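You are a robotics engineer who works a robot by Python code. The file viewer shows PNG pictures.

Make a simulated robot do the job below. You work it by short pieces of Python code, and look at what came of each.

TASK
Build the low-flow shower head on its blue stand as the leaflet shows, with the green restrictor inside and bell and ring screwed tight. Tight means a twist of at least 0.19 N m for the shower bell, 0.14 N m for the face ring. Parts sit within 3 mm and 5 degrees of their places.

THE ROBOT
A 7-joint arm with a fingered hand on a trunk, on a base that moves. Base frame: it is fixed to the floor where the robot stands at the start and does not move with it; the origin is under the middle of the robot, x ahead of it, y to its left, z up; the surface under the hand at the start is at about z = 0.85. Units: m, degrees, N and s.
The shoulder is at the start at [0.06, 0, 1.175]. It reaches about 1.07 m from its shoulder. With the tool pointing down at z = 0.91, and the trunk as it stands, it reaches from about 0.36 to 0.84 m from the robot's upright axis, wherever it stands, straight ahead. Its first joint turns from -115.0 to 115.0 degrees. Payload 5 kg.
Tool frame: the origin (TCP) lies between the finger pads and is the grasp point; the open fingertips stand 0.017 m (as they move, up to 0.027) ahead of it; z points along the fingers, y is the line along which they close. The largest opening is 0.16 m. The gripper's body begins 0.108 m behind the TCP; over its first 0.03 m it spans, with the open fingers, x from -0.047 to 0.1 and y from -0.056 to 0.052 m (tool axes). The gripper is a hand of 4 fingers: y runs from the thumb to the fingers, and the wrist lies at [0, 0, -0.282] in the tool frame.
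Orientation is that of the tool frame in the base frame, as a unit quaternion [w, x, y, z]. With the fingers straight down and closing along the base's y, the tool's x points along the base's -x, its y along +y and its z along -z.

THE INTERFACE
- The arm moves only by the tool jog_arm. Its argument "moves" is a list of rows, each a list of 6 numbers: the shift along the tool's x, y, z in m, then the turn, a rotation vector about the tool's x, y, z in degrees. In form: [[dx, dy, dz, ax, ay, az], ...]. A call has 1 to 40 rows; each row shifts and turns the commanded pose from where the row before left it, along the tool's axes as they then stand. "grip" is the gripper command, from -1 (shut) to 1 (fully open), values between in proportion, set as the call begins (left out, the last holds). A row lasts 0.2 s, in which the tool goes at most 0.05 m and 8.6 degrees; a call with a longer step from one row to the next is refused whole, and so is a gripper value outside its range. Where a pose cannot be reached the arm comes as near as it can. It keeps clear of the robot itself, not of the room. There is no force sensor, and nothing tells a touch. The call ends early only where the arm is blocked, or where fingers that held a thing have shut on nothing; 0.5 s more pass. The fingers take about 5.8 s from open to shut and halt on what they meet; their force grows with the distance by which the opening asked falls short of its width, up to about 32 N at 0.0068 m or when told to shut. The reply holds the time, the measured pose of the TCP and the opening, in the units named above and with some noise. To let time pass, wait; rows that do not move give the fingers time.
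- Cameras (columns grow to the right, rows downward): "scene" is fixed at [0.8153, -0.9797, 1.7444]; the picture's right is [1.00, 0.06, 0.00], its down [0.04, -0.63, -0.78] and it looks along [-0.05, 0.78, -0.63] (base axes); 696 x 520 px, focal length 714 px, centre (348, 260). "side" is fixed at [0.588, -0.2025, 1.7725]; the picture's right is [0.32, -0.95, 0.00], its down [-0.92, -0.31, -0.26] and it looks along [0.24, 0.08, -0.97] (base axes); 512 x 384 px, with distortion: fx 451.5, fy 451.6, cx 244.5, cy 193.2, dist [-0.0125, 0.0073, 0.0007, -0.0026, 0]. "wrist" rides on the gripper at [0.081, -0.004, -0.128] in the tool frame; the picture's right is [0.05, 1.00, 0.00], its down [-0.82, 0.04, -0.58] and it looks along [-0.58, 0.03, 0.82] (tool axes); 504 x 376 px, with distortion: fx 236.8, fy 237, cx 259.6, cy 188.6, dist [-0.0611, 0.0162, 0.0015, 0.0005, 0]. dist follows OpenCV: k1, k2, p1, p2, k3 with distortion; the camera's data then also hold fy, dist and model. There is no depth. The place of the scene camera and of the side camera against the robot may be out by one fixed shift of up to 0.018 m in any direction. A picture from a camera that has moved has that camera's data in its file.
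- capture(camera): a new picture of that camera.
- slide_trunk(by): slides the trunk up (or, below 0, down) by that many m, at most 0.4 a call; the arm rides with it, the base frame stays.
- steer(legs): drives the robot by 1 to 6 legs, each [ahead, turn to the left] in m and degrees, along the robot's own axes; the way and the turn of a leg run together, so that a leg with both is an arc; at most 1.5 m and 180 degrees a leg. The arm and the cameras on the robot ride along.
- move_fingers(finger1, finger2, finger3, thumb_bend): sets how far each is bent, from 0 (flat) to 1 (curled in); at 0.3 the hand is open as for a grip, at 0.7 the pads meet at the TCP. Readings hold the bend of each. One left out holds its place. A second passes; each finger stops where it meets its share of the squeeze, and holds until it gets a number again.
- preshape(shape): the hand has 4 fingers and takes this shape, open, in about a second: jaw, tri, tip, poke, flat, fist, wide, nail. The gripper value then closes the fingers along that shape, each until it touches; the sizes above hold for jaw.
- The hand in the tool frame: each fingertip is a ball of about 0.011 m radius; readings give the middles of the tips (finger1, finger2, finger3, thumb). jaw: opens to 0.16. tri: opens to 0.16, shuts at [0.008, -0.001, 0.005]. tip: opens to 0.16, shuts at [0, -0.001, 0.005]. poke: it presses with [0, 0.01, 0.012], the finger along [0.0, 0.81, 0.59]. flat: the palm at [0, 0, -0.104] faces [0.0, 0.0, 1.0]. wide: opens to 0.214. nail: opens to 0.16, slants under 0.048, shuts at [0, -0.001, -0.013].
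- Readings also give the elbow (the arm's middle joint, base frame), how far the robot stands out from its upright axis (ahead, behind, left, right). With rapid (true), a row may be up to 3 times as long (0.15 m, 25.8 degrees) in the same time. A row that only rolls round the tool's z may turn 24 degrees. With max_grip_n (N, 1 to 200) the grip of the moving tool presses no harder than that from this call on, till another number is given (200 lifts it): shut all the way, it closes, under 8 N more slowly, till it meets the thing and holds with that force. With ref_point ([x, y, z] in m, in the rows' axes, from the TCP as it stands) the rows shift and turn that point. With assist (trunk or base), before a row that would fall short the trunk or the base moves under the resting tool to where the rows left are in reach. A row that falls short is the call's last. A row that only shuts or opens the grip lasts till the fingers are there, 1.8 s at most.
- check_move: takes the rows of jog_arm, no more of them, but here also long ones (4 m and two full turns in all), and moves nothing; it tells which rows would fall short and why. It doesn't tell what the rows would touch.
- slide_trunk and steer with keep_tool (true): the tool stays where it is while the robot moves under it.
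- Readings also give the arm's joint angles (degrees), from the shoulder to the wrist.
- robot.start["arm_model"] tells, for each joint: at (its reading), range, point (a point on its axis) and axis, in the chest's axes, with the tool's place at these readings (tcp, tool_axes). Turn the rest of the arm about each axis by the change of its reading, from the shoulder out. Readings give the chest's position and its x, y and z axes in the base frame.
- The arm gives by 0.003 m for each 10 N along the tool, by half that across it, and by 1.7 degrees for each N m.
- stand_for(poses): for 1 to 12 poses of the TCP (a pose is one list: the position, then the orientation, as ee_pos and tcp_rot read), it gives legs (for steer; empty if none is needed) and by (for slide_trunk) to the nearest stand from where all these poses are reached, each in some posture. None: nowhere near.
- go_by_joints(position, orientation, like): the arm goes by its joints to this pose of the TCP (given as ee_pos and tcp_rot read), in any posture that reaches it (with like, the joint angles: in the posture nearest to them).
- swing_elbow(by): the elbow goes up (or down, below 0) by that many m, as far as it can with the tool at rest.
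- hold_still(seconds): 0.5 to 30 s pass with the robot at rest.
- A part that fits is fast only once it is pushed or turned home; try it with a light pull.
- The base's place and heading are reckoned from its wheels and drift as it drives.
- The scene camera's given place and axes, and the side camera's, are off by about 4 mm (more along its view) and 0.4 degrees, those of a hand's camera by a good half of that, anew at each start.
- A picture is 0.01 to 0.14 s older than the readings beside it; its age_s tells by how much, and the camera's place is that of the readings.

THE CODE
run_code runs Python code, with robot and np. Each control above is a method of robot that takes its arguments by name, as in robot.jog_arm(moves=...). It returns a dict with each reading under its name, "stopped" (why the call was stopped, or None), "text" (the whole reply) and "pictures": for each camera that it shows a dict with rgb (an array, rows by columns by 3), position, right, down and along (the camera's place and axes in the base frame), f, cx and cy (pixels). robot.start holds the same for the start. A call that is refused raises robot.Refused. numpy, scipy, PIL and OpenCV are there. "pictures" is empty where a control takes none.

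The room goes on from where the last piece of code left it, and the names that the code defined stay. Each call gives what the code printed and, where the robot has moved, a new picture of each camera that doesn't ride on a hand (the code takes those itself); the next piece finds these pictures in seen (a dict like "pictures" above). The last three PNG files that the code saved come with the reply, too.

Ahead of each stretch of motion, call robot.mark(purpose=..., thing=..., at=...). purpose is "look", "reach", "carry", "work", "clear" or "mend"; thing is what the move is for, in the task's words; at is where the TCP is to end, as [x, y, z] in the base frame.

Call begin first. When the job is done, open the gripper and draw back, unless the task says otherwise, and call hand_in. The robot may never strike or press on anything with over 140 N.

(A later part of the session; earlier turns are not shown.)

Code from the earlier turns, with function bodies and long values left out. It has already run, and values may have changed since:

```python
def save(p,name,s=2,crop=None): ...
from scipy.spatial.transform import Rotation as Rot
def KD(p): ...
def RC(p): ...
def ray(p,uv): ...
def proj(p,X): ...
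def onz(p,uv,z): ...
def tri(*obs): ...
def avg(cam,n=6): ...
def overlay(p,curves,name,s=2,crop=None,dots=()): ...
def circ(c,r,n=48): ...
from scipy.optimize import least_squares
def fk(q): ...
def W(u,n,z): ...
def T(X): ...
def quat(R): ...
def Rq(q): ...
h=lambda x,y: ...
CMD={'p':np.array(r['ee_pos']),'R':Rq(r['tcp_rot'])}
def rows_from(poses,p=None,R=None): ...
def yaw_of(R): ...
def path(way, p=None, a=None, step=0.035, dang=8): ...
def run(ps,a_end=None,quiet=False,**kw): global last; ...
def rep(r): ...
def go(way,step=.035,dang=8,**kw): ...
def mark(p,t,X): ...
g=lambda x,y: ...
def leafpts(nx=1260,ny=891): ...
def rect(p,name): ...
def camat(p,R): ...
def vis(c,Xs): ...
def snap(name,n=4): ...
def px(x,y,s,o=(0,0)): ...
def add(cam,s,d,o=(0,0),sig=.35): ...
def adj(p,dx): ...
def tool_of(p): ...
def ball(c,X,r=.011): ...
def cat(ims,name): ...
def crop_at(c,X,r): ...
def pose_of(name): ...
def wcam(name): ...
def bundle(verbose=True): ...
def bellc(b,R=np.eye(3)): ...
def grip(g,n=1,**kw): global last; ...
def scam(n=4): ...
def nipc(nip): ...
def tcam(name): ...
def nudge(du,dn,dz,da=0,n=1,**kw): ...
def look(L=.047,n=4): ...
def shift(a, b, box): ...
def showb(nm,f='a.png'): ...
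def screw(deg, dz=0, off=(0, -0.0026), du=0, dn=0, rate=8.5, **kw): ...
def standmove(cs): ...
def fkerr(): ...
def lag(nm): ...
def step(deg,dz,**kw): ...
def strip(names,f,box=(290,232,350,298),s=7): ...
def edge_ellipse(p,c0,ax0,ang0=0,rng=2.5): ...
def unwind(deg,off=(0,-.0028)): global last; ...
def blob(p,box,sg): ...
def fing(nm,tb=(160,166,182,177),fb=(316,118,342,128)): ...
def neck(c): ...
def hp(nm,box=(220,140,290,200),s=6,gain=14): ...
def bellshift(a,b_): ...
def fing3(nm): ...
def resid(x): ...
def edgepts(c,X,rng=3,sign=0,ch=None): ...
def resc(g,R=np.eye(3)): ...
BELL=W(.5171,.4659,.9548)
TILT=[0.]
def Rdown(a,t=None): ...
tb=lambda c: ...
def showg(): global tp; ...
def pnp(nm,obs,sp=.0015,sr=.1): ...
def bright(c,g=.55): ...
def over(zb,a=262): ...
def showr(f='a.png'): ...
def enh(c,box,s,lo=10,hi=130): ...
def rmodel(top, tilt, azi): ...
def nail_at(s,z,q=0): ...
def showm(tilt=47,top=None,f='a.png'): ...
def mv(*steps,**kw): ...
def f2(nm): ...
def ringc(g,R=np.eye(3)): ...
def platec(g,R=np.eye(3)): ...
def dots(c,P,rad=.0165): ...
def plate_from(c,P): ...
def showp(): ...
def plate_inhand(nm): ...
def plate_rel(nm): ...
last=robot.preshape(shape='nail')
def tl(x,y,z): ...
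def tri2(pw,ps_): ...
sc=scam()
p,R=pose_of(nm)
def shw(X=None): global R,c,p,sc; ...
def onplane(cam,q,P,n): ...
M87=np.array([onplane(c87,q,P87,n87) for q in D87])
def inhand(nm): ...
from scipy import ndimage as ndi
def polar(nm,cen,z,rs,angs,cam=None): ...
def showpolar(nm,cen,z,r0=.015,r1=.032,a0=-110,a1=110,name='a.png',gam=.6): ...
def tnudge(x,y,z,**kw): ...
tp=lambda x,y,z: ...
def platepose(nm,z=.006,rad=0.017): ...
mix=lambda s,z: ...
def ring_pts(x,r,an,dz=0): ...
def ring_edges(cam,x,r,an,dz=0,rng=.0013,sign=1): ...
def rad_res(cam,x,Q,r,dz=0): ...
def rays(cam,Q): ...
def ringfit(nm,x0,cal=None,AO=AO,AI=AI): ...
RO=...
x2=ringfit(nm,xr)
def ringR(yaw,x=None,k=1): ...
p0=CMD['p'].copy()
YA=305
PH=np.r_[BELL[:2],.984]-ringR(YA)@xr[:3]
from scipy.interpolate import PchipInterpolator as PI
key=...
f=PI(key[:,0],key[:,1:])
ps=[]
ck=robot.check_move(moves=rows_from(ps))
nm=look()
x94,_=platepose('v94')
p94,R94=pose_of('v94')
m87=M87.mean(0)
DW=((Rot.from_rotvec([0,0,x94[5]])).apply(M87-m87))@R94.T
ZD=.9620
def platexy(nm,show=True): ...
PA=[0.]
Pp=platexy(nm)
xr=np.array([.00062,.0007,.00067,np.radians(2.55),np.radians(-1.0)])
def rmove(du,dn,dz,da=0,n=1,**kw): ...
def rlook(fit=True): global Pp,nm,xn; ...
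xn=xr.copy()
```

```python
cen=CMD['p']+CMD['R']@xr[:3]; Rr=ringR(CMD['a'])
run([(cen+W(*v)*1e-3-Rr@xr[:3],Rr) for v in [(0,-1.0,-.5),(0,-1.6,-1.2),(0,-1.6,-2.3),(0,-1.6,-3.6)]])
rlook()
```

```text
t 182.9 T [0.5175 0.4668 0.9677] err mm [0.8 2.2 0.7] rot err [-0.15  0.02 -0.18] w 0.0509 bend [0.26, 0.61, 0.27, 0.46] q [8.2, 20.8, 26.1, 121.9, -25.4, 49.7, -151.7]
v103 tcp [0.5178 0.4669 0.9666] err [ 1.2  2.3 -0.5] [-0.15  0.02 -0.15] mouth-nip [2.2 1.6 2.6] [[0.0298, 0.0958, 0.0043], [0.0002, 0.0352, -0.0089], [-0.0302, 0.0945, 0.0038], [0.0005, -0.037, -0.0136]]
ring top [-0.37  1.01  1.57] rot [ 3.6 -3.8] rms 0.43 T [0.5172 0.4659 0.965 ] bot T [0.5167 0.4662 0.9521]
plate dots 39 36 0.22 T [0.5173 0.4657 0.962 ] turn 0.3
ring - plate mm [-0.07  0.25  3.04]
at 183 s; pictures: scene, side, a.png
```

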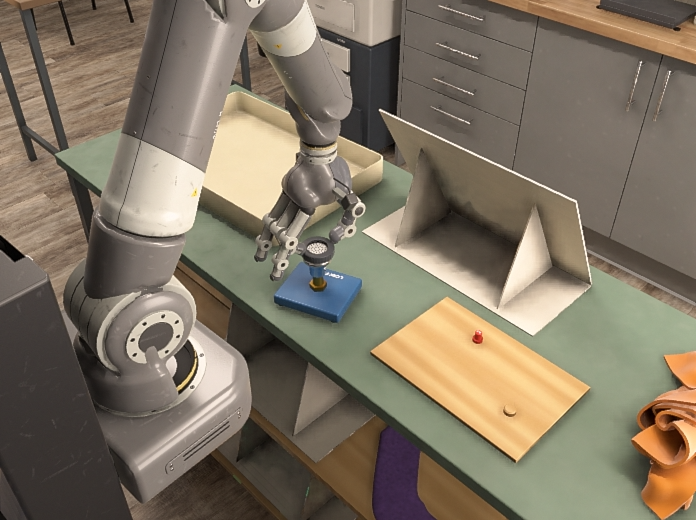

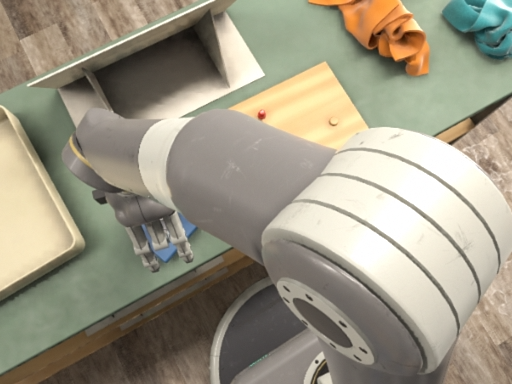

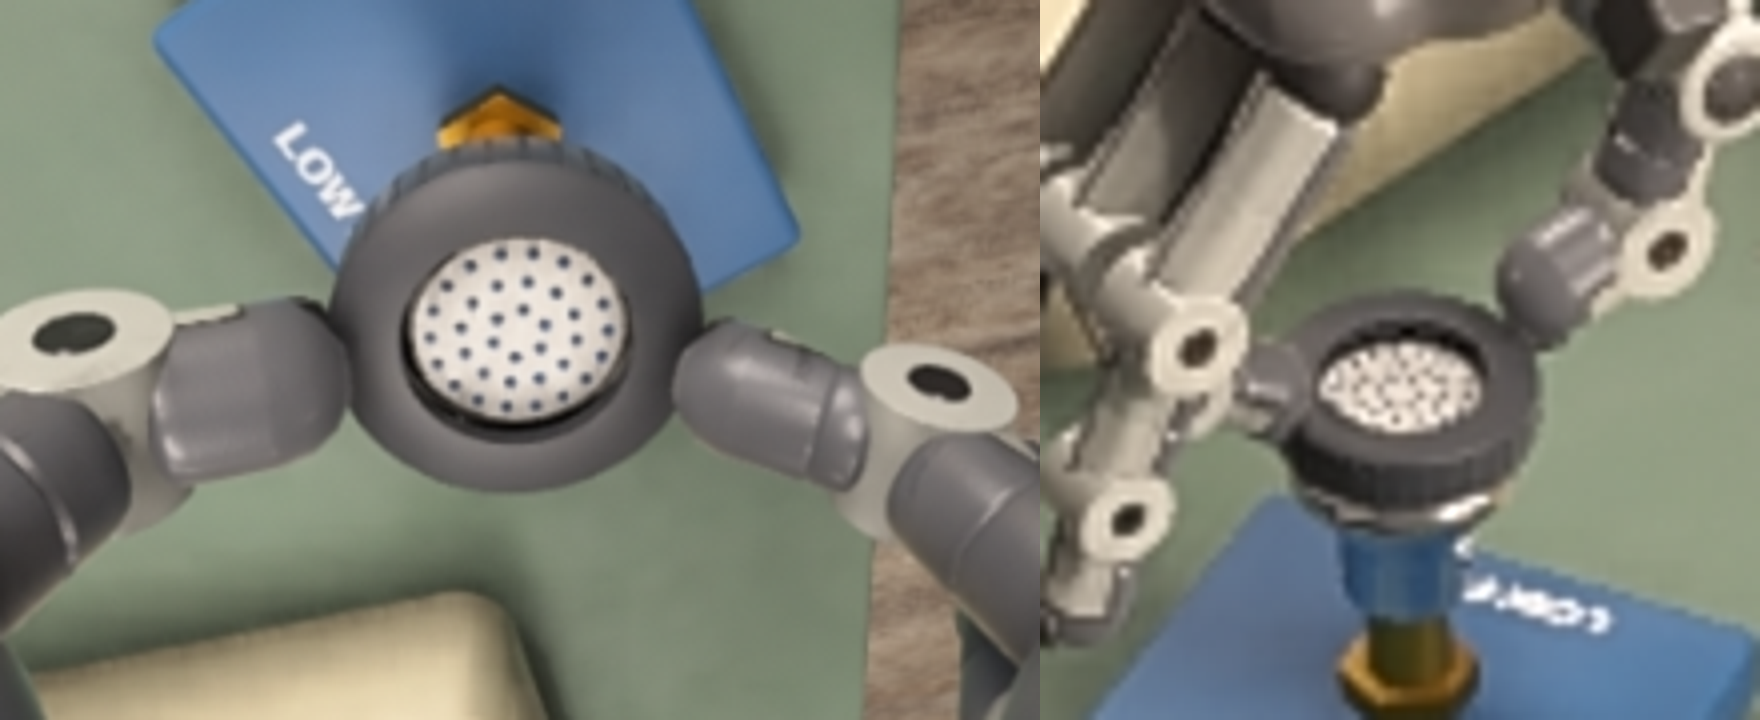

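```python
AO2=np.radians(np.r_[np.arange(122,239,3),np.arange(-72,72,3)])
def ringfit2(nm,x0,ref=None):
    cam=tcam(nm); x=np.array(x0,float)
    for it in range(4):
        Qo,_=ring_edges(cam,x,RO-.0002,AO2,rng=.0011); Qo=rays(cam,Qo)
        b=0 if ref is None else ref
        r=least_squares(lambda x:1e3*(rad_res(cam,x,Qo,RO)-b),x,x_scale=[1e-3]*3+[1e-2]*2,loss='soft_l1',f_scale=.1); x=r.x
    p,R=pose_of(nm); n=Rot.from_rotvec([x[3],x[4],0]).apply([0,0,1.]); nw=-R@n
    print('ring top',np.round(x[:3]*1e3,2),'rot',np.round(np.degrees(x[3:]),1),'rms',round(r.fun.std(),2),'T',T(p+R@x[:3]),'tilt u,n',np.round(np.degrees([nw@W(1,0,0),nw@W(0,1,0)]),1))
    return x
cam=tcam('v102'); Qo,_=ring_edges(cam,xr,RO-.0002,AO2,rng=.0011); REF=ndi.median_filter(rad_res(cam,xr,rays(cam,Qo),RO),7)
print(np.round(REF*1e3,1))
for n_ in ('v99','v102','v103'): xn=ringfit2(n_,xr,REF)
def rlook(fit=True):
    global nm,xn,Pp
    nm=look(); xn=ringfit2(nm,xn,REF); shw()
    if fit:
        Pp=platexy(nm); print('ring - plate mm',np.round((T(p+R@xn[:3])-T(Pp))*1e3,2))
cen=CMD['p']+CMD['R']@xr[:3]
run([(cen+W(*v)*1e-3-Rr@xr[:3],Rr) for v in [(-.6,-.1,0),(-.8,-.2,-.8),(-.8,-.2,-2)]])
rlook()
```

```text
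[-0.1 -0.1 -0.1 -0.1 -0.1 -0.1 -0.  -0.1 -0.  -0.  -0.  -0.  -0.   0.1  0.1  0.1  0.1  0.1  0.1  0.1  0.1  0.1  0.1  0.2  0.2  0.2  0.2  0.2  0.2
  0.1  0.1  0.1  0.1  0.1  0.1  0.1  0.1  0.1  0.1  0.1  0.1  0.4  0.4  0.4  0.6  0.6  0.5  0.5  0.   0.   0.  -0.5 -0.7 -0.7 -0.7 -0.7 -0.7 -0.7
 -0.7 -0.8 -0.8 -0.8 -0.9 -0.9 -0.9 -0.9 -0.7 -0.7 -0.7 -0.3 -0.3 -0.2  0.2  0.3  0.3  0.6  0.6  0.4  0.4  0.3  0.3  0.1 -0.1 -0.1 -0.1 -0.1 -0.2]
ring top [0.39 1.09 1.05] rot [ 3.2 -1. ] rms 0.27 T [0.8822 0.5675 0.8795] tilt u,n [-2.1 -2.9]
ring top [0.65 0.69 0.62] rot [ 2.6 -1. ] rms 0.23 T [0.5174 0.4683 0.97  ] tilt u,n [-0. -0.]
ring top [0.76 0.74 0.57] rot [ 2.6 -4.2] rms 0.23 T [0.5184 0.466  0.966 ] tilt u,n [ 3.1 -0.6]
t 183.7 T [0.5171 0.466  0.9648] err mm [ 1.3  1.6 -0.2] rot err [-0.1  -0.13 -0.08] w 0.0509 bend [0.26, 0.61, 0.27, 0.46] q [8.0, 20.9, 26.1, 122.0, -25.5, 49.4, -151.4]
v104 tcp [0.517  0.4666 0.9649] err [ 1.1  2.1 -0.1] [-0.09 -0.09 -0.15] mouth-nip [1.3 1.3 0.9] [[0.0298, 0.0958, 0.0043], [0.0002, 0.0352, -0.0089], [-0.0302, 0.0945, 0.0038], [0.0005, -0.037, -0.0136]]
ring top [0.57 0.66 1.03] rot [ 2.9 -5.6] rms 0.23 T [0.5174 0.4657 0.9639] tilt u,n [ 4.5 -1.2]
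plate dots 47 36 0.4 T [0.5178 0.4659 0.962 ] turn 0.3
ring - plate mm [-0.44 -0.13  1.91]
at 184 s; pictures: scene, side, a.png
```

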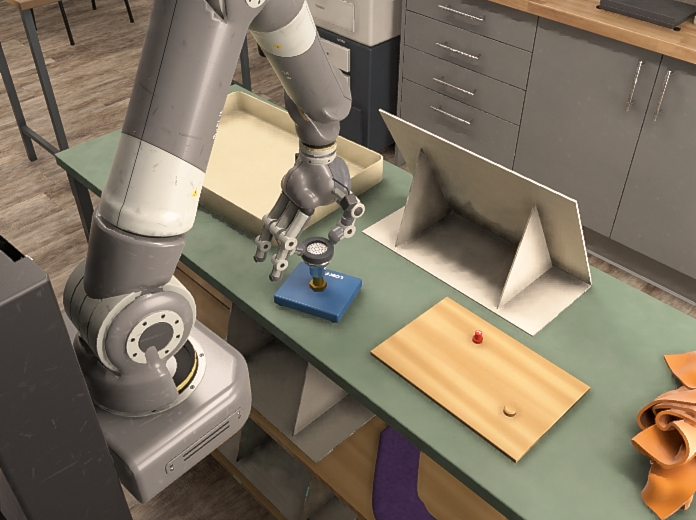

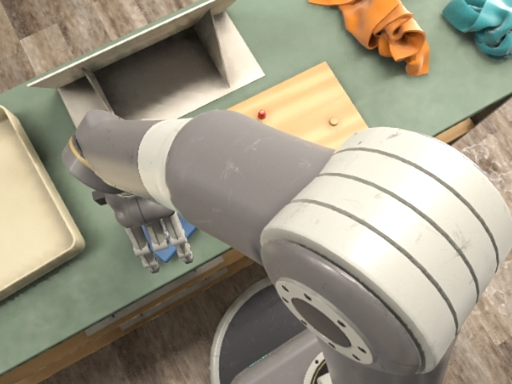

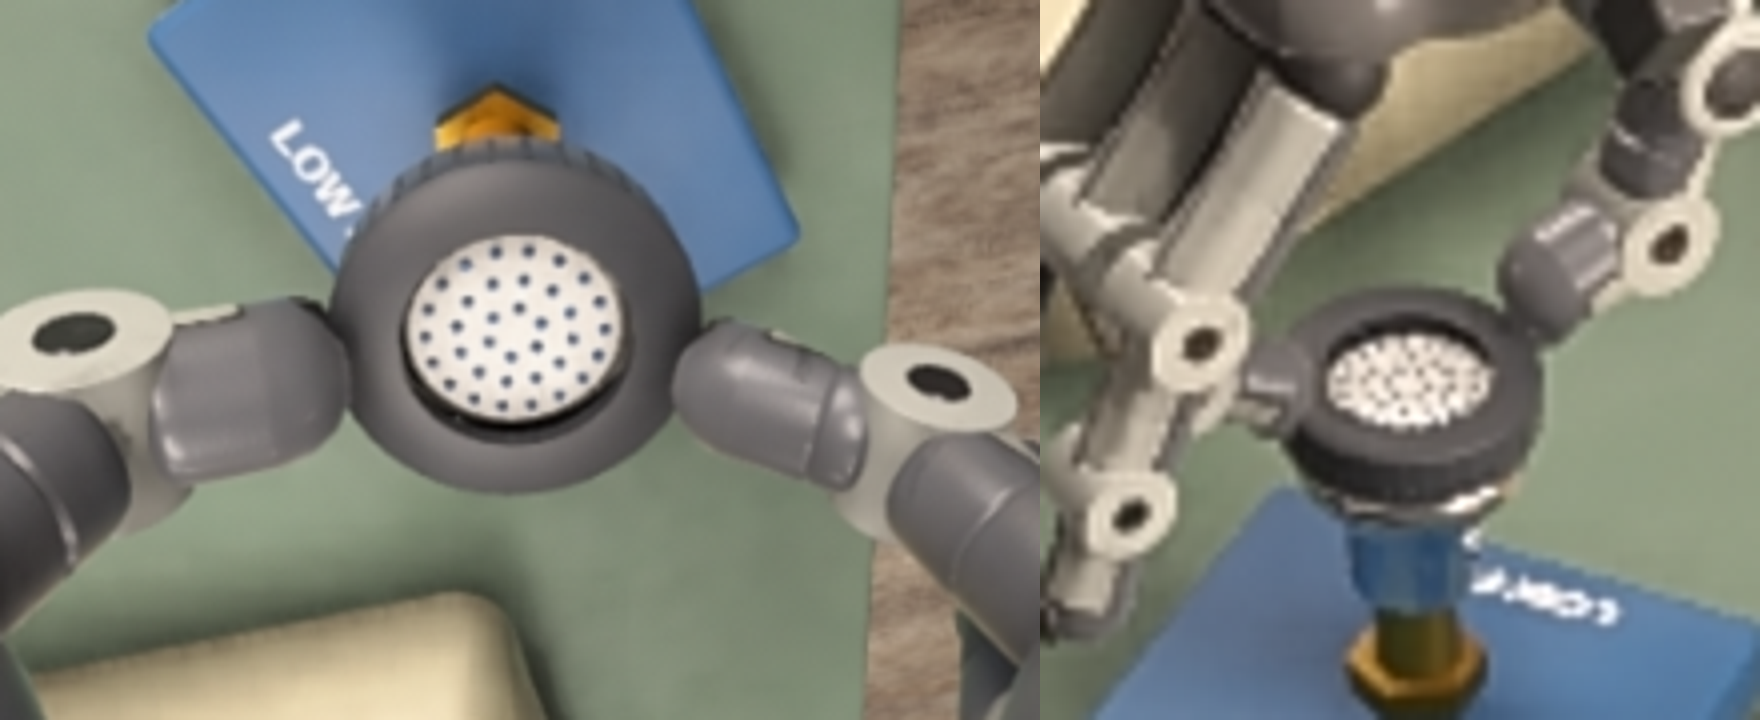

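```python
rmove(-.2,0,-3,n=3)
rlook()
```

```text
t 184.4 T [0.517  0.4652 0.9636] err mm [1.4 0.8 1.6] rot err [-0.05 -0.03 -0.08] w 0.0505 bend [0.26, 0.61, 0.27, 0.45] q [7.8, 21.1, 26.0, 122.0, -25.6, 49.2, -151.0]
v105 tcp [0.5167 0.466  0.9635] err [1.1 1.6 1.4] [ 0.   0.  -0.1] mouth-nip [ 1.1  0.8 -0.5] [[0.0298, 0.0958, 0.0043], [0.0002, 0.0352, -0.0089], [-0.0302, 0.0945, 0.0038], [0.0005, -0.037, -0.0136]]
ring top [0.52 0.31 0.91] rot [ 2.7 -1.7] rms 0.19 T [0.5171 0.4656 0.9626] tilt u,n [ 0.7 -0.3]
plate dots 45 35 0.38 T [0.5181 0.4653 0.962 ] turn 0.3
ring - plate mm [-0.94  0.29  0.6 ]
at 184 s; pictures: scene, side, a.png
```

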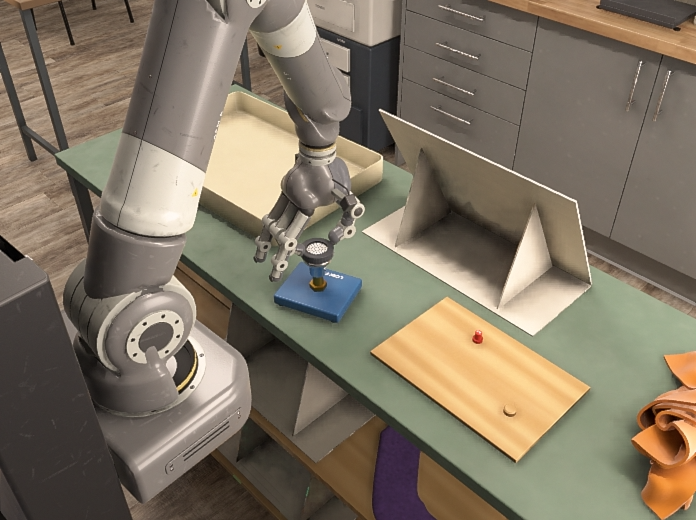

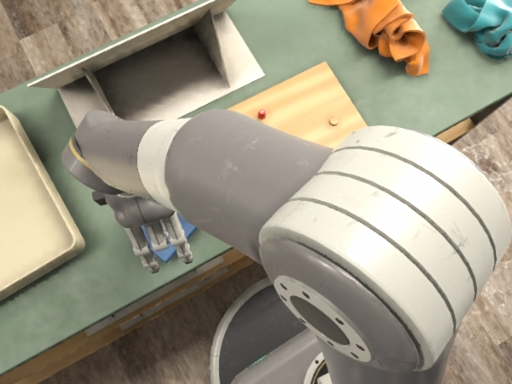

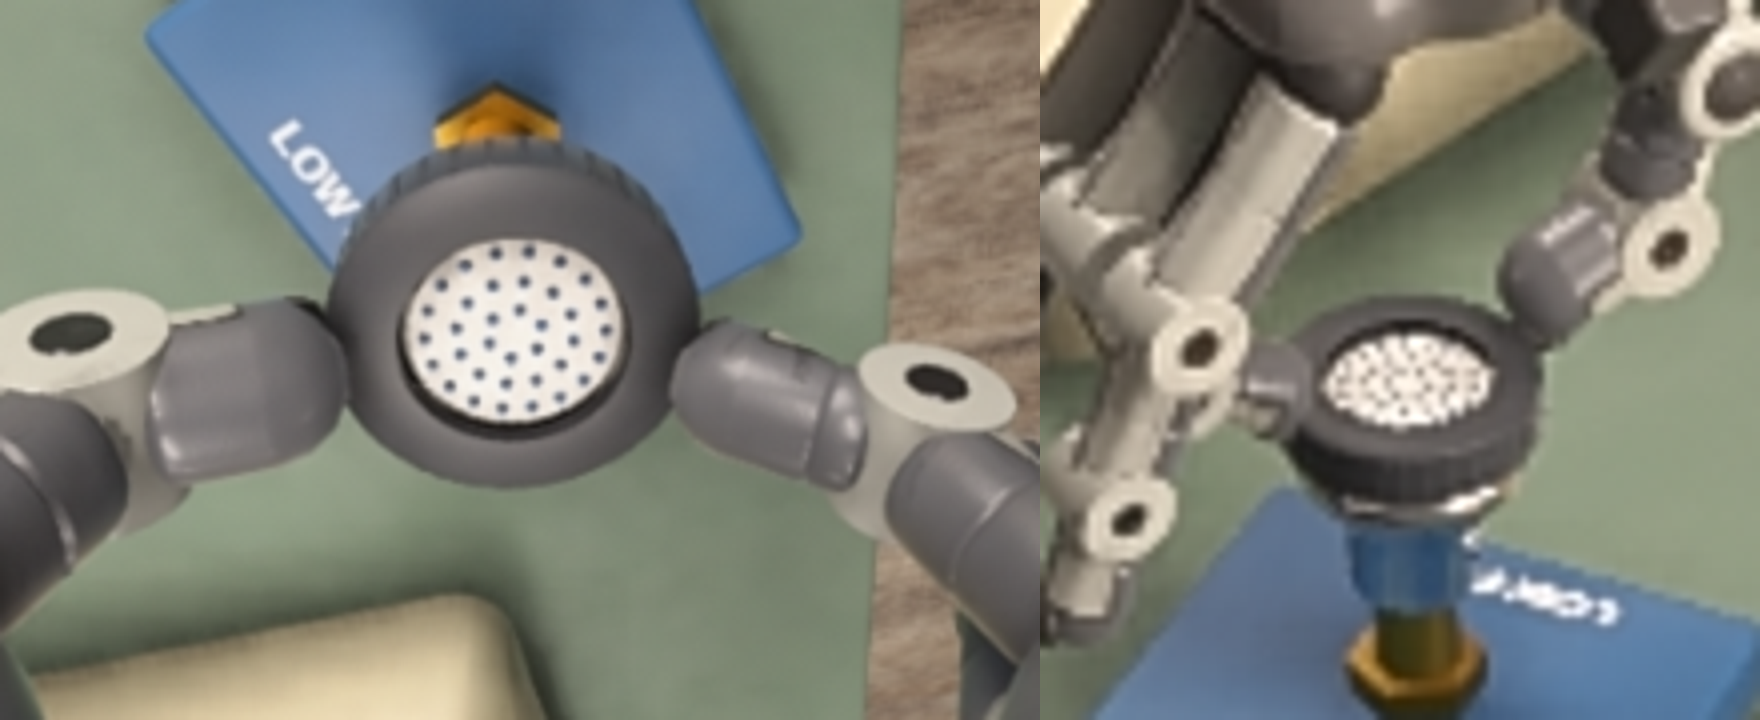

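```python
mark('work','face ring',np.r_[BELL[:2],.961])
def ribphase(nm,x):
    cam=tcam(nm); an=np.radians(np.arange(-36,36,.25)); g=cam['rgb'].astype(float).mean(2); s=0
    for dz in (.003,.005,.007,.009):
        q=proj(cam,ring_pts(x,RO-.0003,an,dz)); s=s+ndi.map_coordinates(g,[q[:,1],q[:,0]],order=3)
    s=s-ndi.gaussian_filter1d(s,24); z=(-s*np.hanning(len(an))*np.exp(1j*40*an)).sum()
    return np.degrees(np.angle(z))/40, abs(z)/len(an)
def depth(nm,x):
    # how far the nozzles stand above the ring's outer top edge, from the parallax, taking both as concentric
    cam=tcam(nm); p,R=pose_of(nm); g=R.T@(Pp-p); o=np.array(cam['position']); d=g-o; n=R.T@np.array([0,0,1.])
    s=np.linalg.lstsq(np.c_[d,-n],x[:3]-o,rcond=None)[0]; return s[1]*1e3
def rstat():
    print('ribs',np.round(ribphase(nm,xn),2),'nozzles over ring edge',round(depth(nm,xn),2),'lag',lag(nm),'stand',np.round(np.median(np.hypot(*np.array(standmove(sc))[:,:2].T)),2),'w',last['width'],'yaw',CMD['a'])
print(standmove(sc)); rstat()
PA=np.radians([0,-3,3])
rmove(.7,.2,-.35,da=-80,n=10)
print(last['stopped']); rlook(); rstat()
```

```text
stand corners [0.11 0.06 0.97] [0.14 0.08 0.94] [-0.07  0.07  0.99]
[array([0.11, 0.06, 0.97]), array([0.14, 0.08, 0.94]), array([-0.07,  0.07,  0.99])]
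Traceback (most recent call last):
  File "code115", line 13, in rstat
    print('ribs',np.round(ribphase(nm,xn),2),'nozzles over ring edge',round(depth(nm,xn),2),'lag',lag(nm),'stand',np.round(np.median(np.hypot(*np.array(standmove(sc))[:,:2].T)),2),'w',last['width'],'yaw',CMD['a'])
                                                                                                  ~~~^^^^
  File "code27", line 3, in lag
    p,R=pose_of(nm);a=np.degrees(Rot.from_matrix(CMD['R'].T@R).as_rotvec())[2];return (2*a+fkerr()[1][2])/3
                                                                                           ~~~~~^^
  File "code26", line 12, in fkerr
    p,R,_=fk(last['joint angles']);C=Rot.from_euler('z',50.475,degrees=True).as_matrix()
          ~~^^^^^^^^^^^^^^^^^^^^^^
  File "code4", line 9, in fk
    pts.append(R@PT[i]+t)
               ~^~~~~~
ValueError: matmul: Input operand 1 does not have enough dimensions (has 0, gufunc core with signature (n?,k),(k,m?)->(n?,m?) requires 1)
at 184 s; pictures: none, as the robot has not moved
```

```python
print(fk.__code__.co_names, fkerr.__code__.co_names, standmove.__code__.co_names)
am=robot.start['arm_model']; print(am)
```

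```text
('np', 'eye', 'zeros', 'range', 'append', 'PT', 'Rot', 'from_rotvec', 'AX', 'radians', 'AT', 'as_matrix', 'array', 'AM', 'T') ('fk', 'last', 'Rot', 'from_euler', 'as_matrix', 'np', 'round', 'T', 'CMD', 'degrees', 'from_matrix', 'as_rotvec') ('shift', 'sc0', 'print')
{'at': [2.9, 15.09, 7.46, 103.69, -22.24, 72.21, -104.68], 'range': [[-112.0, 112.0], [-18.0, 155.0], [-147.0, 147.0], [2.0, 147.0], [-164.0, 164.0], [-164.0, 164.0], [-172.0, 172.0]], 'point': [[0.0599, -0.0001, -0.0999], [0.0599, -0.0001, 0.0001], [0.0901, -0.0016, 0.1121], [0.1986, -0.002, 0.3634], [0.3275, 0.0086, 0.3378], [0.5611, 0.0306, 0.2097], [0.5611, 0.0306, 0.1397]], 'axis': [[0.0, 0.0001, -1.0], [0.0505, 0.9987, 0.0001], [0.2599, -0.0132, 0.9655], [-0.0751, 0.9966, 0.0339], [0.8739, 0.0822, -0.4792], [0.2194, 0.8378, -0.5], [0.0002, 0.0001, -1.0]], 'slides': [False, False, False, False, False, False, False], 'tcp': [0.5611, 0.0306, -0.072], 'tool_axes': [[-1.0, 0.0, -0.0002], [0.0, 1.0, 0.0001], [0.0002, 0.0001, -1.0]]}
at 184 s; pictures: none, as the robot has not moved
```

```python
PT=np.array(am['point']); print(fkerr())
rstat()
PA=np.radians([0,-3,3])
rmove(.7,.2,-.35,da=-80,n=10)
print(last['stopped']); rlook(); rstat()
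```

```text
(array([-0.2,  2.5,  2.8]), array([ 0.02, -0.08, -0.13]))
  stand corners [0.11 0.06 0.97] [0.14 0.08 0.94] [-0.07  0.07  0.99]
ribs [0.47 4.34] nozzles over ring edge -2.22 lag -0.1082423630914295 stand 0.13 w 0.0505 yaw 305
t 186.8 T [0.5183 0.4671 0.9626] err mm [0.8 2.7 0.9] rot err [-0.22 -0.28 -0.19] w 0.0504 bend [0.26, 0.61, 0.27, 0.46] q [-4.1, 17.9, 10.2, 124.6, -11.8, 43.6, -81.7]
None
v106 tcp [0.518  0.4672 0.9628] err [0.5 2.8 1.1] [-0.22 -0.28 -0.13] mouth-nip [ 2.2  0.8 -1.2] [[0.0298, 0.0958, 0.0043], [0.0002, 0.0352, -0.0089], [-0.0302, 0.0945, 0.0038], [0.0005, -0.037, -0.0136]]
ring top [0.27 0.93 4.32] rot [ 3.1 -9.3] rms 0.47 T [0.5169 0.4669 0.9585] tilt u,n [-0.7 -8.6]
plate dots 39 36 0.26 T [0.5176 0.4658 0.962 ] turn 0.2
ring - plate mm [-0.8   1.13 -3.5 ]
  stand corners [0.25 0.01 0.96] [0.16 0.02 0.93] [-0.01  0.02  1.  ]
ribs [0.7  4.17] nozzles over ring edge 1.53 lag -0.1129930667172317 stand 0.16 w 0.0504 yaw 225
at 187 s; pictures: scene, side, a.png
```

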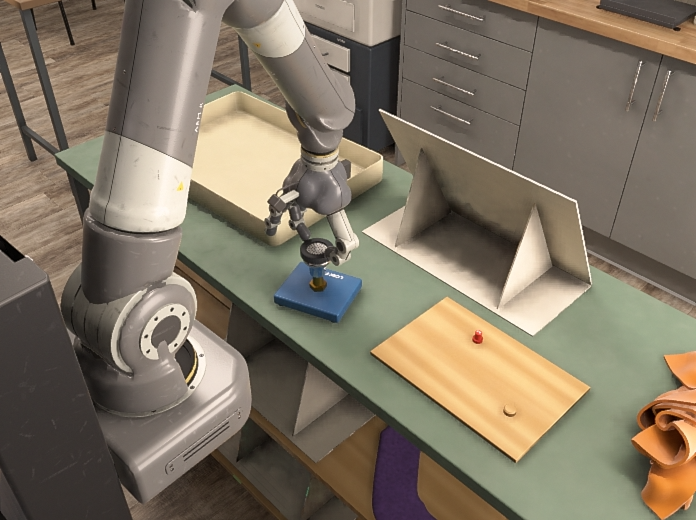

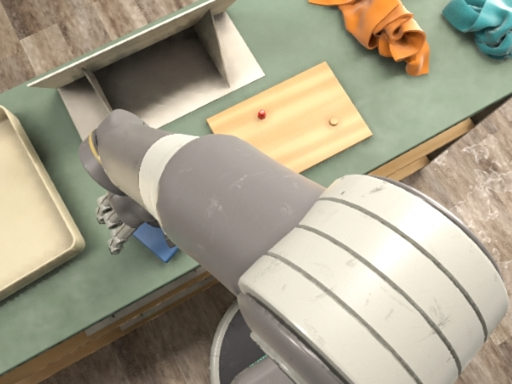

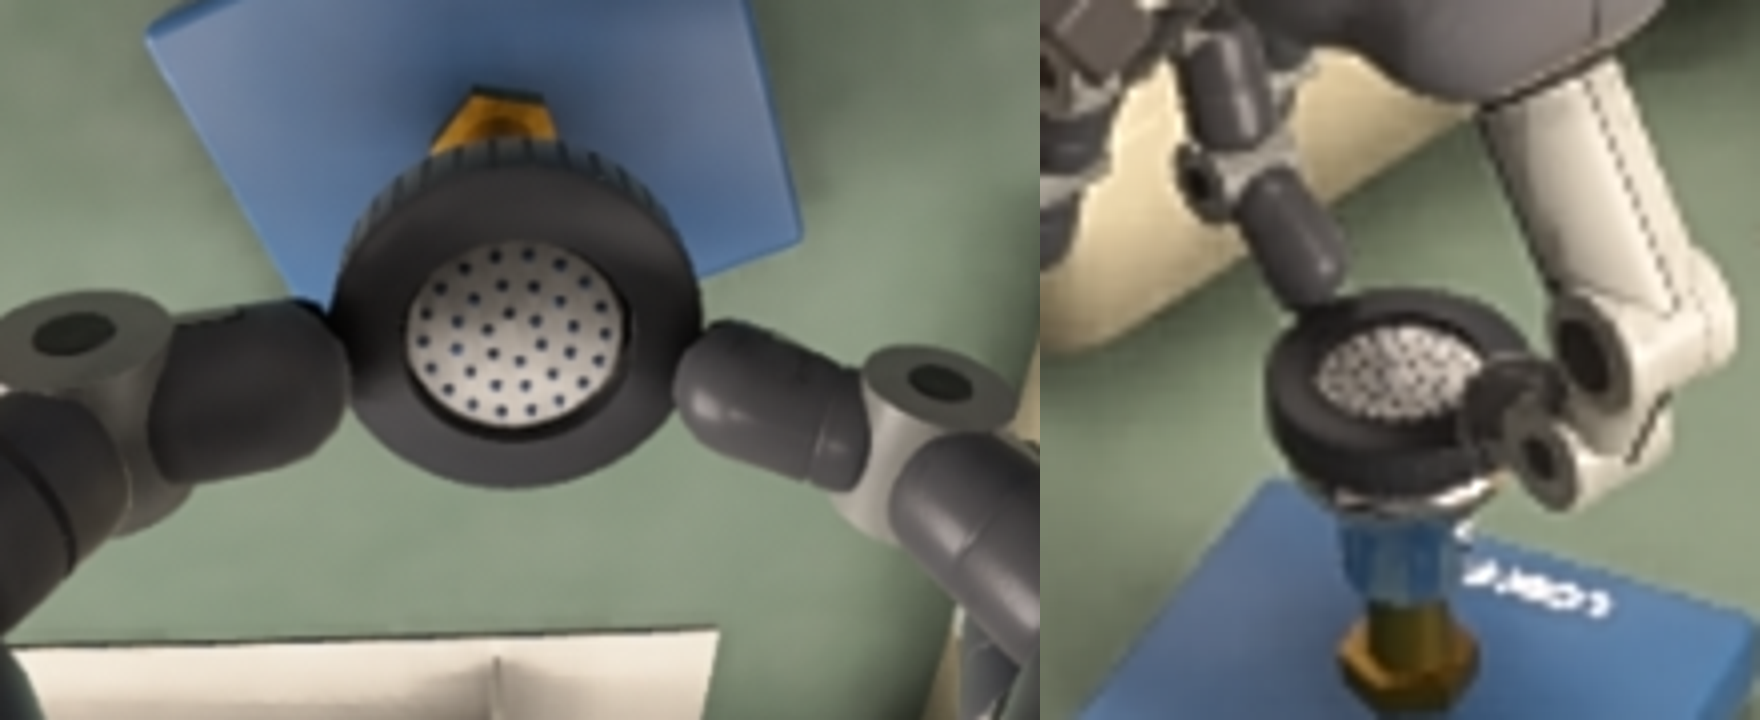

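```python
AF=np.radians(np.arange(124,237,2))
def ringfit3(nm,x0,an=AF,z=None):
    cam=tcam(nm); p,R=pose_of(nm); n=-R.T@np.array([0,0,1.]); x=np.array(x0,float); x[3]=-n[1]; x[4]=n[0]
    if z is not None: x[2]=z
    for it in range(4):
        Qo,_=ring_edges(cam,x,RO,an,rng=.0015); Qo=rays(cam,Qo)
        r=least_squares(lambda v:1e3*rad_res(cam,np.r_[v,x[2:]],Qo,RO),x[:2],x_scale=1e-3,loss='soft_l1',f_scale=.1); x[:2]=r.x
    print('ring top',np.round(x[:3]*1e3,2),'rms',round(r.fun.std(),2),'T',T(p+R@x[:3]))
    return x
for n_ in ('v105','v106'):
    x_=ringfit3(n_,xr); Pp=platexy(n_); print(n_,depth(n_,x_),ribphase(n_,x_))
def rlook():
    global nm,xn,Pp
    nm=look(); xn=ringfit3(nm,xr); shw(); Pp=platexy(nm)
print(T(CMD['p']+CMD['R']@xr[:3]))
rmove(0,.7,-.6,da=-136,n=16)
print(last['stopped']); rlook(); rstat()
```

```text
ring top [0.37 0.19 0.67] rms 0.11 T [0.517  0.4657 0.9628]
plate dots 45 35 0.38 T [0.5181 0.4653 0.962 ] turn 0.3
v105 -2.6707887428637322 (np.float64(0.7232807254639854), np.float64(3.579058244527628))
ring top [0.2  0.8  0.67] rms 0.08 T [0.5172 0.467  0.9621]
plate dots 39 36 0.26 T [0.5176 0.4658 0.962 ] turn 0.2
v106 -2.235943300862237 (np.float64(0.7345354833707609), np.float64(4.067808881359472))
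[0.5168 0.4638 0.9611]
t 190.3 T [0.5158 0.4641 0.9627] err mm [-0.9  0.6  1.6] rot err [ 0.05  0.24 -0.18] w 0.0504 bend [0.27, 0.61, 0.27, 0.47] q [-33.4, 17.4, -18.4, 126.4, -4.4, 40.9, 51.7]
None
v107 tcp [0.516  0.4643 0.9631] err [-0.6  0.8  2. ] [ 0.09  0.15 -0.1 ] mouth-nip [-1.7 -1.7 -0.9] [[0.03, 0.0932, 0.0048], [0.0006, 0.0361, -0.0089], [-0.0302, 0.0945, 0.0038], [-0.0001, -0.0359, -0.0119]]
ring top [0.26 0.97 0.67] rms 0.08 T [0.5166 0.4651 0.9624]
plate dots 39 36 0.23 T [0.5169 0.4649 0.962 ] turn 0.3
  stand corners [0.14 0.   0.98] [0.14 0.02 0.93] [-0.04  0.02  1.  ]
ribs [0.67 5.76] nozzles over ring edge 0.26 lag -0.10168066488494805 stand 0.14 w 0.0504 yaw 89
at 190 s; pictures: scene, side, a.png
```

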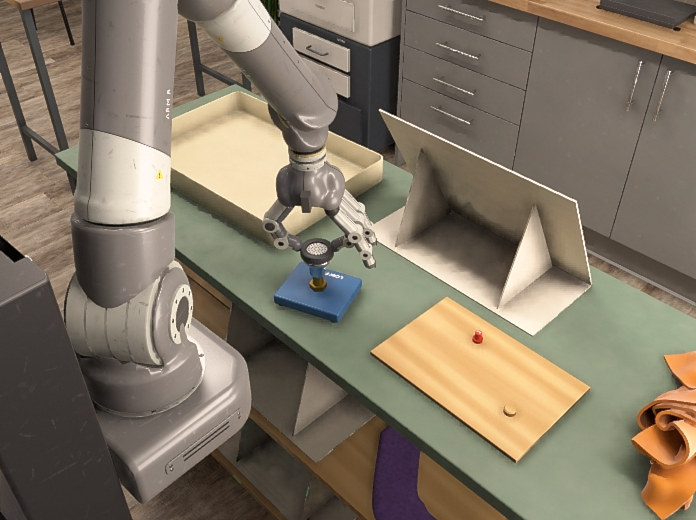

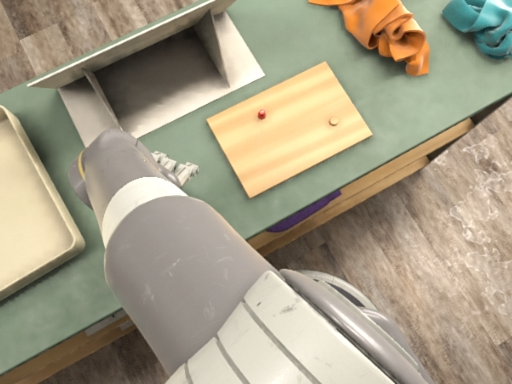

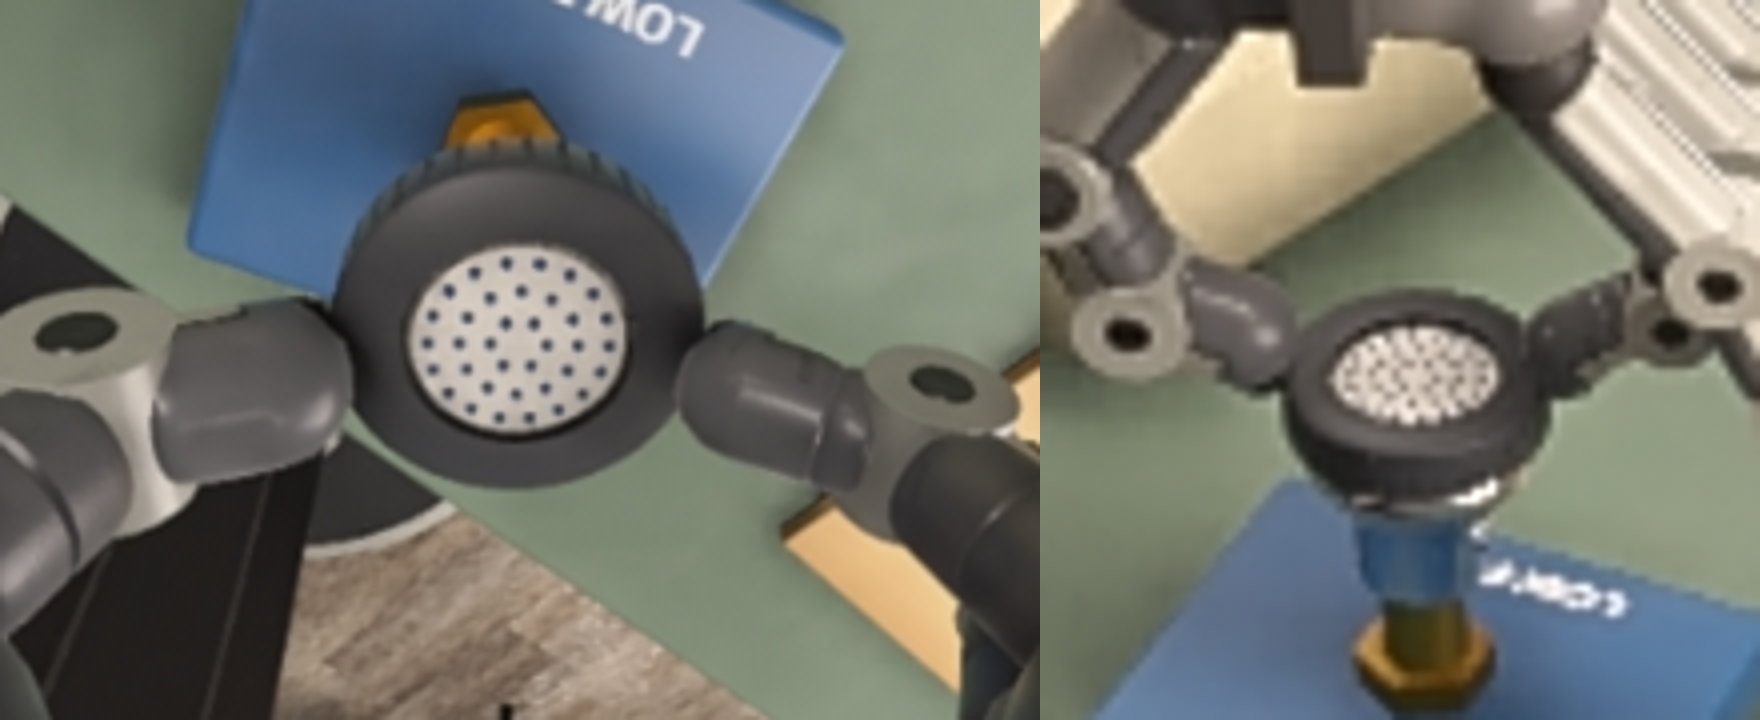

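```python
def platez(nm):
    cam=tcam(nm); p,R=pose_of(nm); P=platexy(nm); g=R.T@(P-p); D=dots(cam,g,.0172)
    mod=lambda v: proj(cam,(Rot.from_rotvec([0,0,v[3]]).apply(DW))@R+v[:3])
    v=np.r_[g,np.radians(.3)]
    for it in range(3):
        dd=np.linalg.norm(D[:,None]-mod(v)[None],axis=2); j=dd.argmin(1); ok=dd.min(1)<[1.2,.6,.35][it]
        r=least_squares(lambda v:(mod(v)[j[ok]]-D[ok]).ravel(),v,x_scale=[1e-3]*3+[1e-2]); v=r.x
    print(nm,'nozzles in tool',np.round(v[:3]*1e3,2),ok.sum(),round(r.fun.std(),3),'T',T(p+R@v[:3]))
    return v[:3]
PA=[0.]
for n_ in ('v103','v104','v105','v106','v107'): platez(n_)
```

```text
plate dots 39 36 0.22 T [0.5173 0.4657 0.962 ] turn 0.3
v103 nozzles in tool [-0.62  1.11  5.16] 36 0.119 T [0.517  0.4657 0.9615]
plate dots 47 36 0.4 T [0.5178 0.4659 0.962 ] turn 0.3
v104 nozzles in tool [0.16 0.39 4.24] 36 0.128 T [0.5171 0.4659 0.9607]
plate dots 45 35 0.38 T [0.5181 0.4653 0.962 ] turn 0.3
v105 nozzles in tool [0.67 0.4  2.88] 35 0.114 T [0.5173 0.4654 0.9606]
plate dots 39 36 0.26 T [0.5176 0.4658 0.962 ] turn 0.2
v106 nozzles in tool [0.79 0.28 1.82] 36 0.125 T [0.5176 0.4664 0.961 ]
plate dots 39 36 0.23 T [0.5169 0.4649 0.962 ] turn 0.3
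v107 nozzles in tool [-0.5   1.03  1.63] 35 0.113 T [0.5171 0.4646 0.9615]
at 190 s; pictures: none, as the robot has not moved
```

```python
print(last["joints allow a turn about the tool's z of"])
rmove(0,.2,-.45,da=-136,n=16)
print(last['stopped']); rlook(); rstat(); platez(nm)
print(last["joints allow a turn about the tool's z of"])
```

```text
[220.0, -270.0]
t 194.1 T [0.5159 0.4658 0.9618] err mm [-0.4  0.3  1.2] rot err [0.18 0.15 0.29] w 0.0503 bend [0.27, 0.61, 0.27, 0.46] q [-61.0, 29.3, -53.2, 122.1, 17.5, 54.8, 160.7]
None
v108 tcp [0.5154 0.4657 0.9618] err [-0.9  0.3  1.2] [0.12 0.18 0.34] mouth-nip [-0.2  0.7 -2.2] [[0.03, 0.0932, 0.0048], [-0.001, 0.0345, -0.0096], [-0.0302, 0.0945, 0.0038], [0.0, -0.0366, -0.012]]
ring top [0.43 0.37 0.67] rms 0.1 T [0.5158 0.4653 0.9612]
plate dots 39 36 0.29 T [0.5167 0.4649 0.962 ] turn 0.2
  stand corners [0.08 0.05 0.97] [0.13 0.09 0.93] [-0.1   0.1   0.97]
ribs [0.44 3.65] nozzles over ring edge -0.7 lag 0.35959471673747184 stand 0.14 w 0.0503 yaw -47
plate dots 39 36 0.29 T [0.5167 0.4649 0.962 ] turn 0.2
v108 nozzles in tool [0.42 0.77 1.49] 36 0.114 T [0.5157 0.4649 0.9604]
[90.0, -360.0]
at 194 s; pictures: scene, side, a.png
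```

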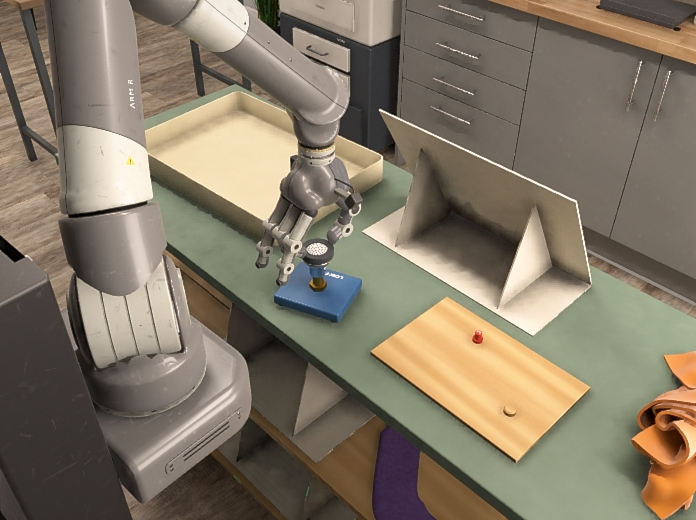

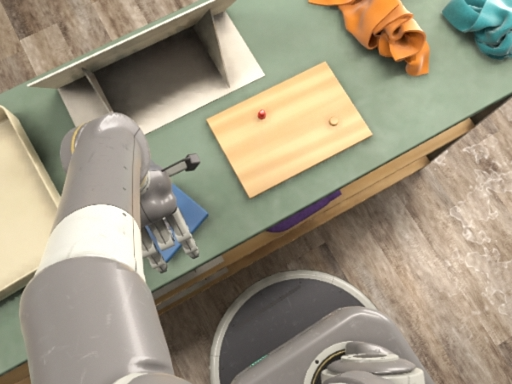

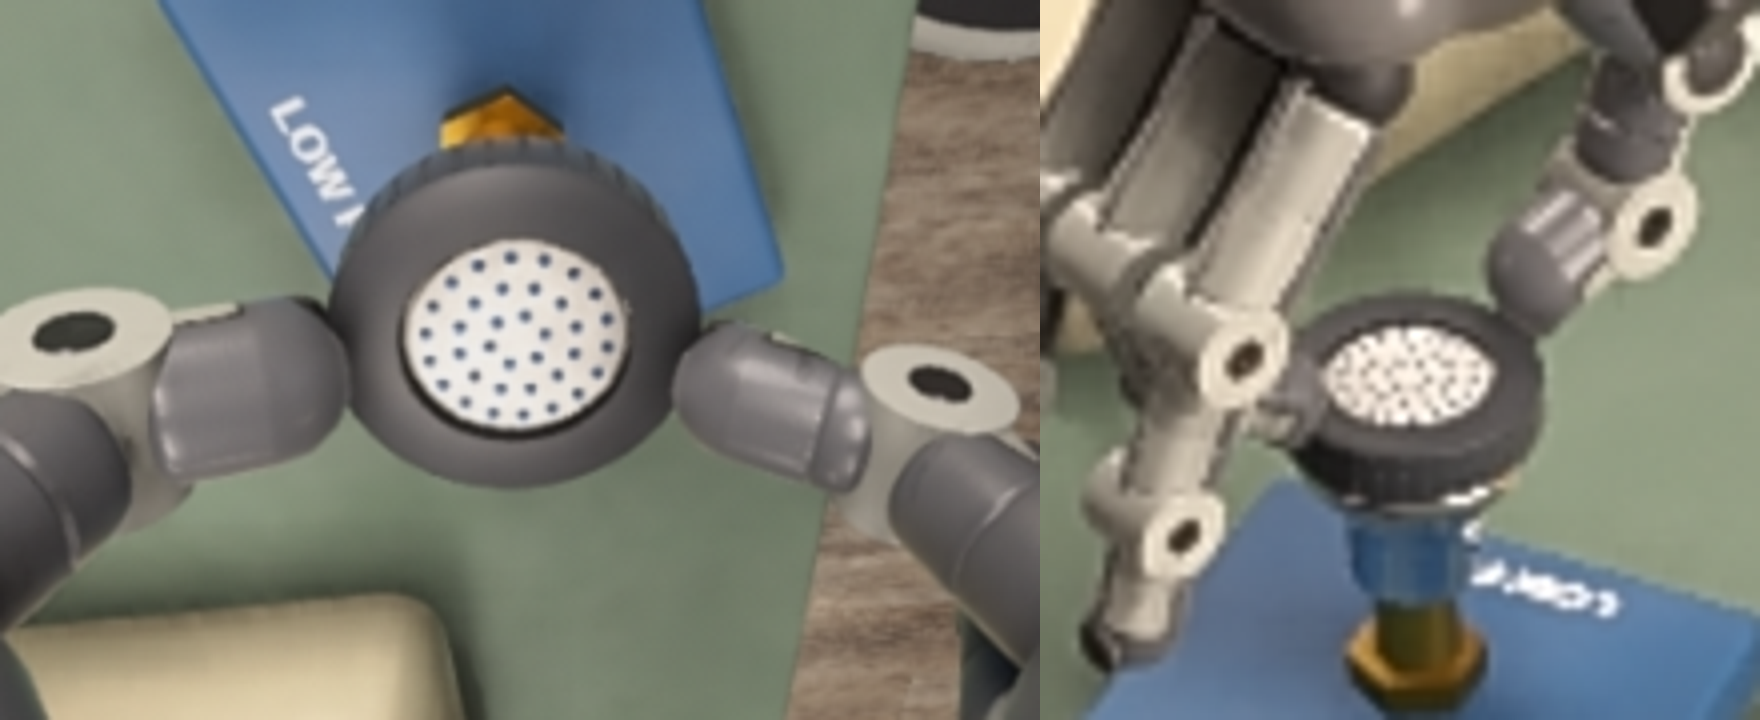

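```python
mark('work','face ring',np.r_[BELL[:2],.961])
CEN=W(.5169,.4648,0); TILT[0]=0; OFF=(0,-.0018)
Rl=Rdown(CMD['a'])
run([(CMD['p']+[0,0,.0015],CMD['R']),(CEN+[0,0,.9618]-Rl@np.r_[OFF,0],Rl)],grip=-.2)
last=robot.preshape(shape='jaw'); print(last['stopped'],last['width'])
k=15; deg=352
last=robot.jog_arm(moves=[[0,0,0,0,0,-deg/k]]*k,ref_point=[OFF[0],OFF[1],0],grip=-.08,max_grip_n=200)
print(last['stopped'],last['width'],last['joint angles'])
CMD['a']+=deg; CMD['R']=Rdown(CMD['a']); CMD['p']=CEN+[0,0,.9618]-CMD['R']@np.r_[OFF,0]
nm=look(); shw(); Pp=platexy(nm); v=platez(nm)
```

```text
t 194.9 T [0.5182 0.4636 0.9634] err mm [1.5 0.6 1.6] rot err [ 0.11 -0.05  0.13] w 0.0562 bend [0.27, 0.57, 0.26, 0.47] q [-64.6, 28.5, -56.9, 125.0, 21.4, 51.4, 158.6]
None 0.1594
None 0.0726 [2.7, 18.5, 20.1, 124.8, -21.7, 44.4, -151.8]
v109 tcp [0.5176 0.4631 0.9633] err [1.1 0.1 1.5] [ 0.05  0.02 -0.23] mouth-nip [ 1.7  0.1 -0.6] [[0.0294, 0.0468, 0.0054], [0.0002, 0.0471, 0.0059], [-0.0297, 0.0465, 0.0059], [0.0001, -0.0485, 0.004]]
plate dots 44 36 0.33 T [0.5171 0.4649 0.962 ] turn 0.3
plate dots 44 36 0.33 T [0.5171 0.4649 0.962 ] turn 0.3
v109 nozzles in tool [-1.42 -1.67  2.06] 35 0.12 T [0.5166 0.465  0.9612]
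at 199 s; pictures: scene, side, a.png
```

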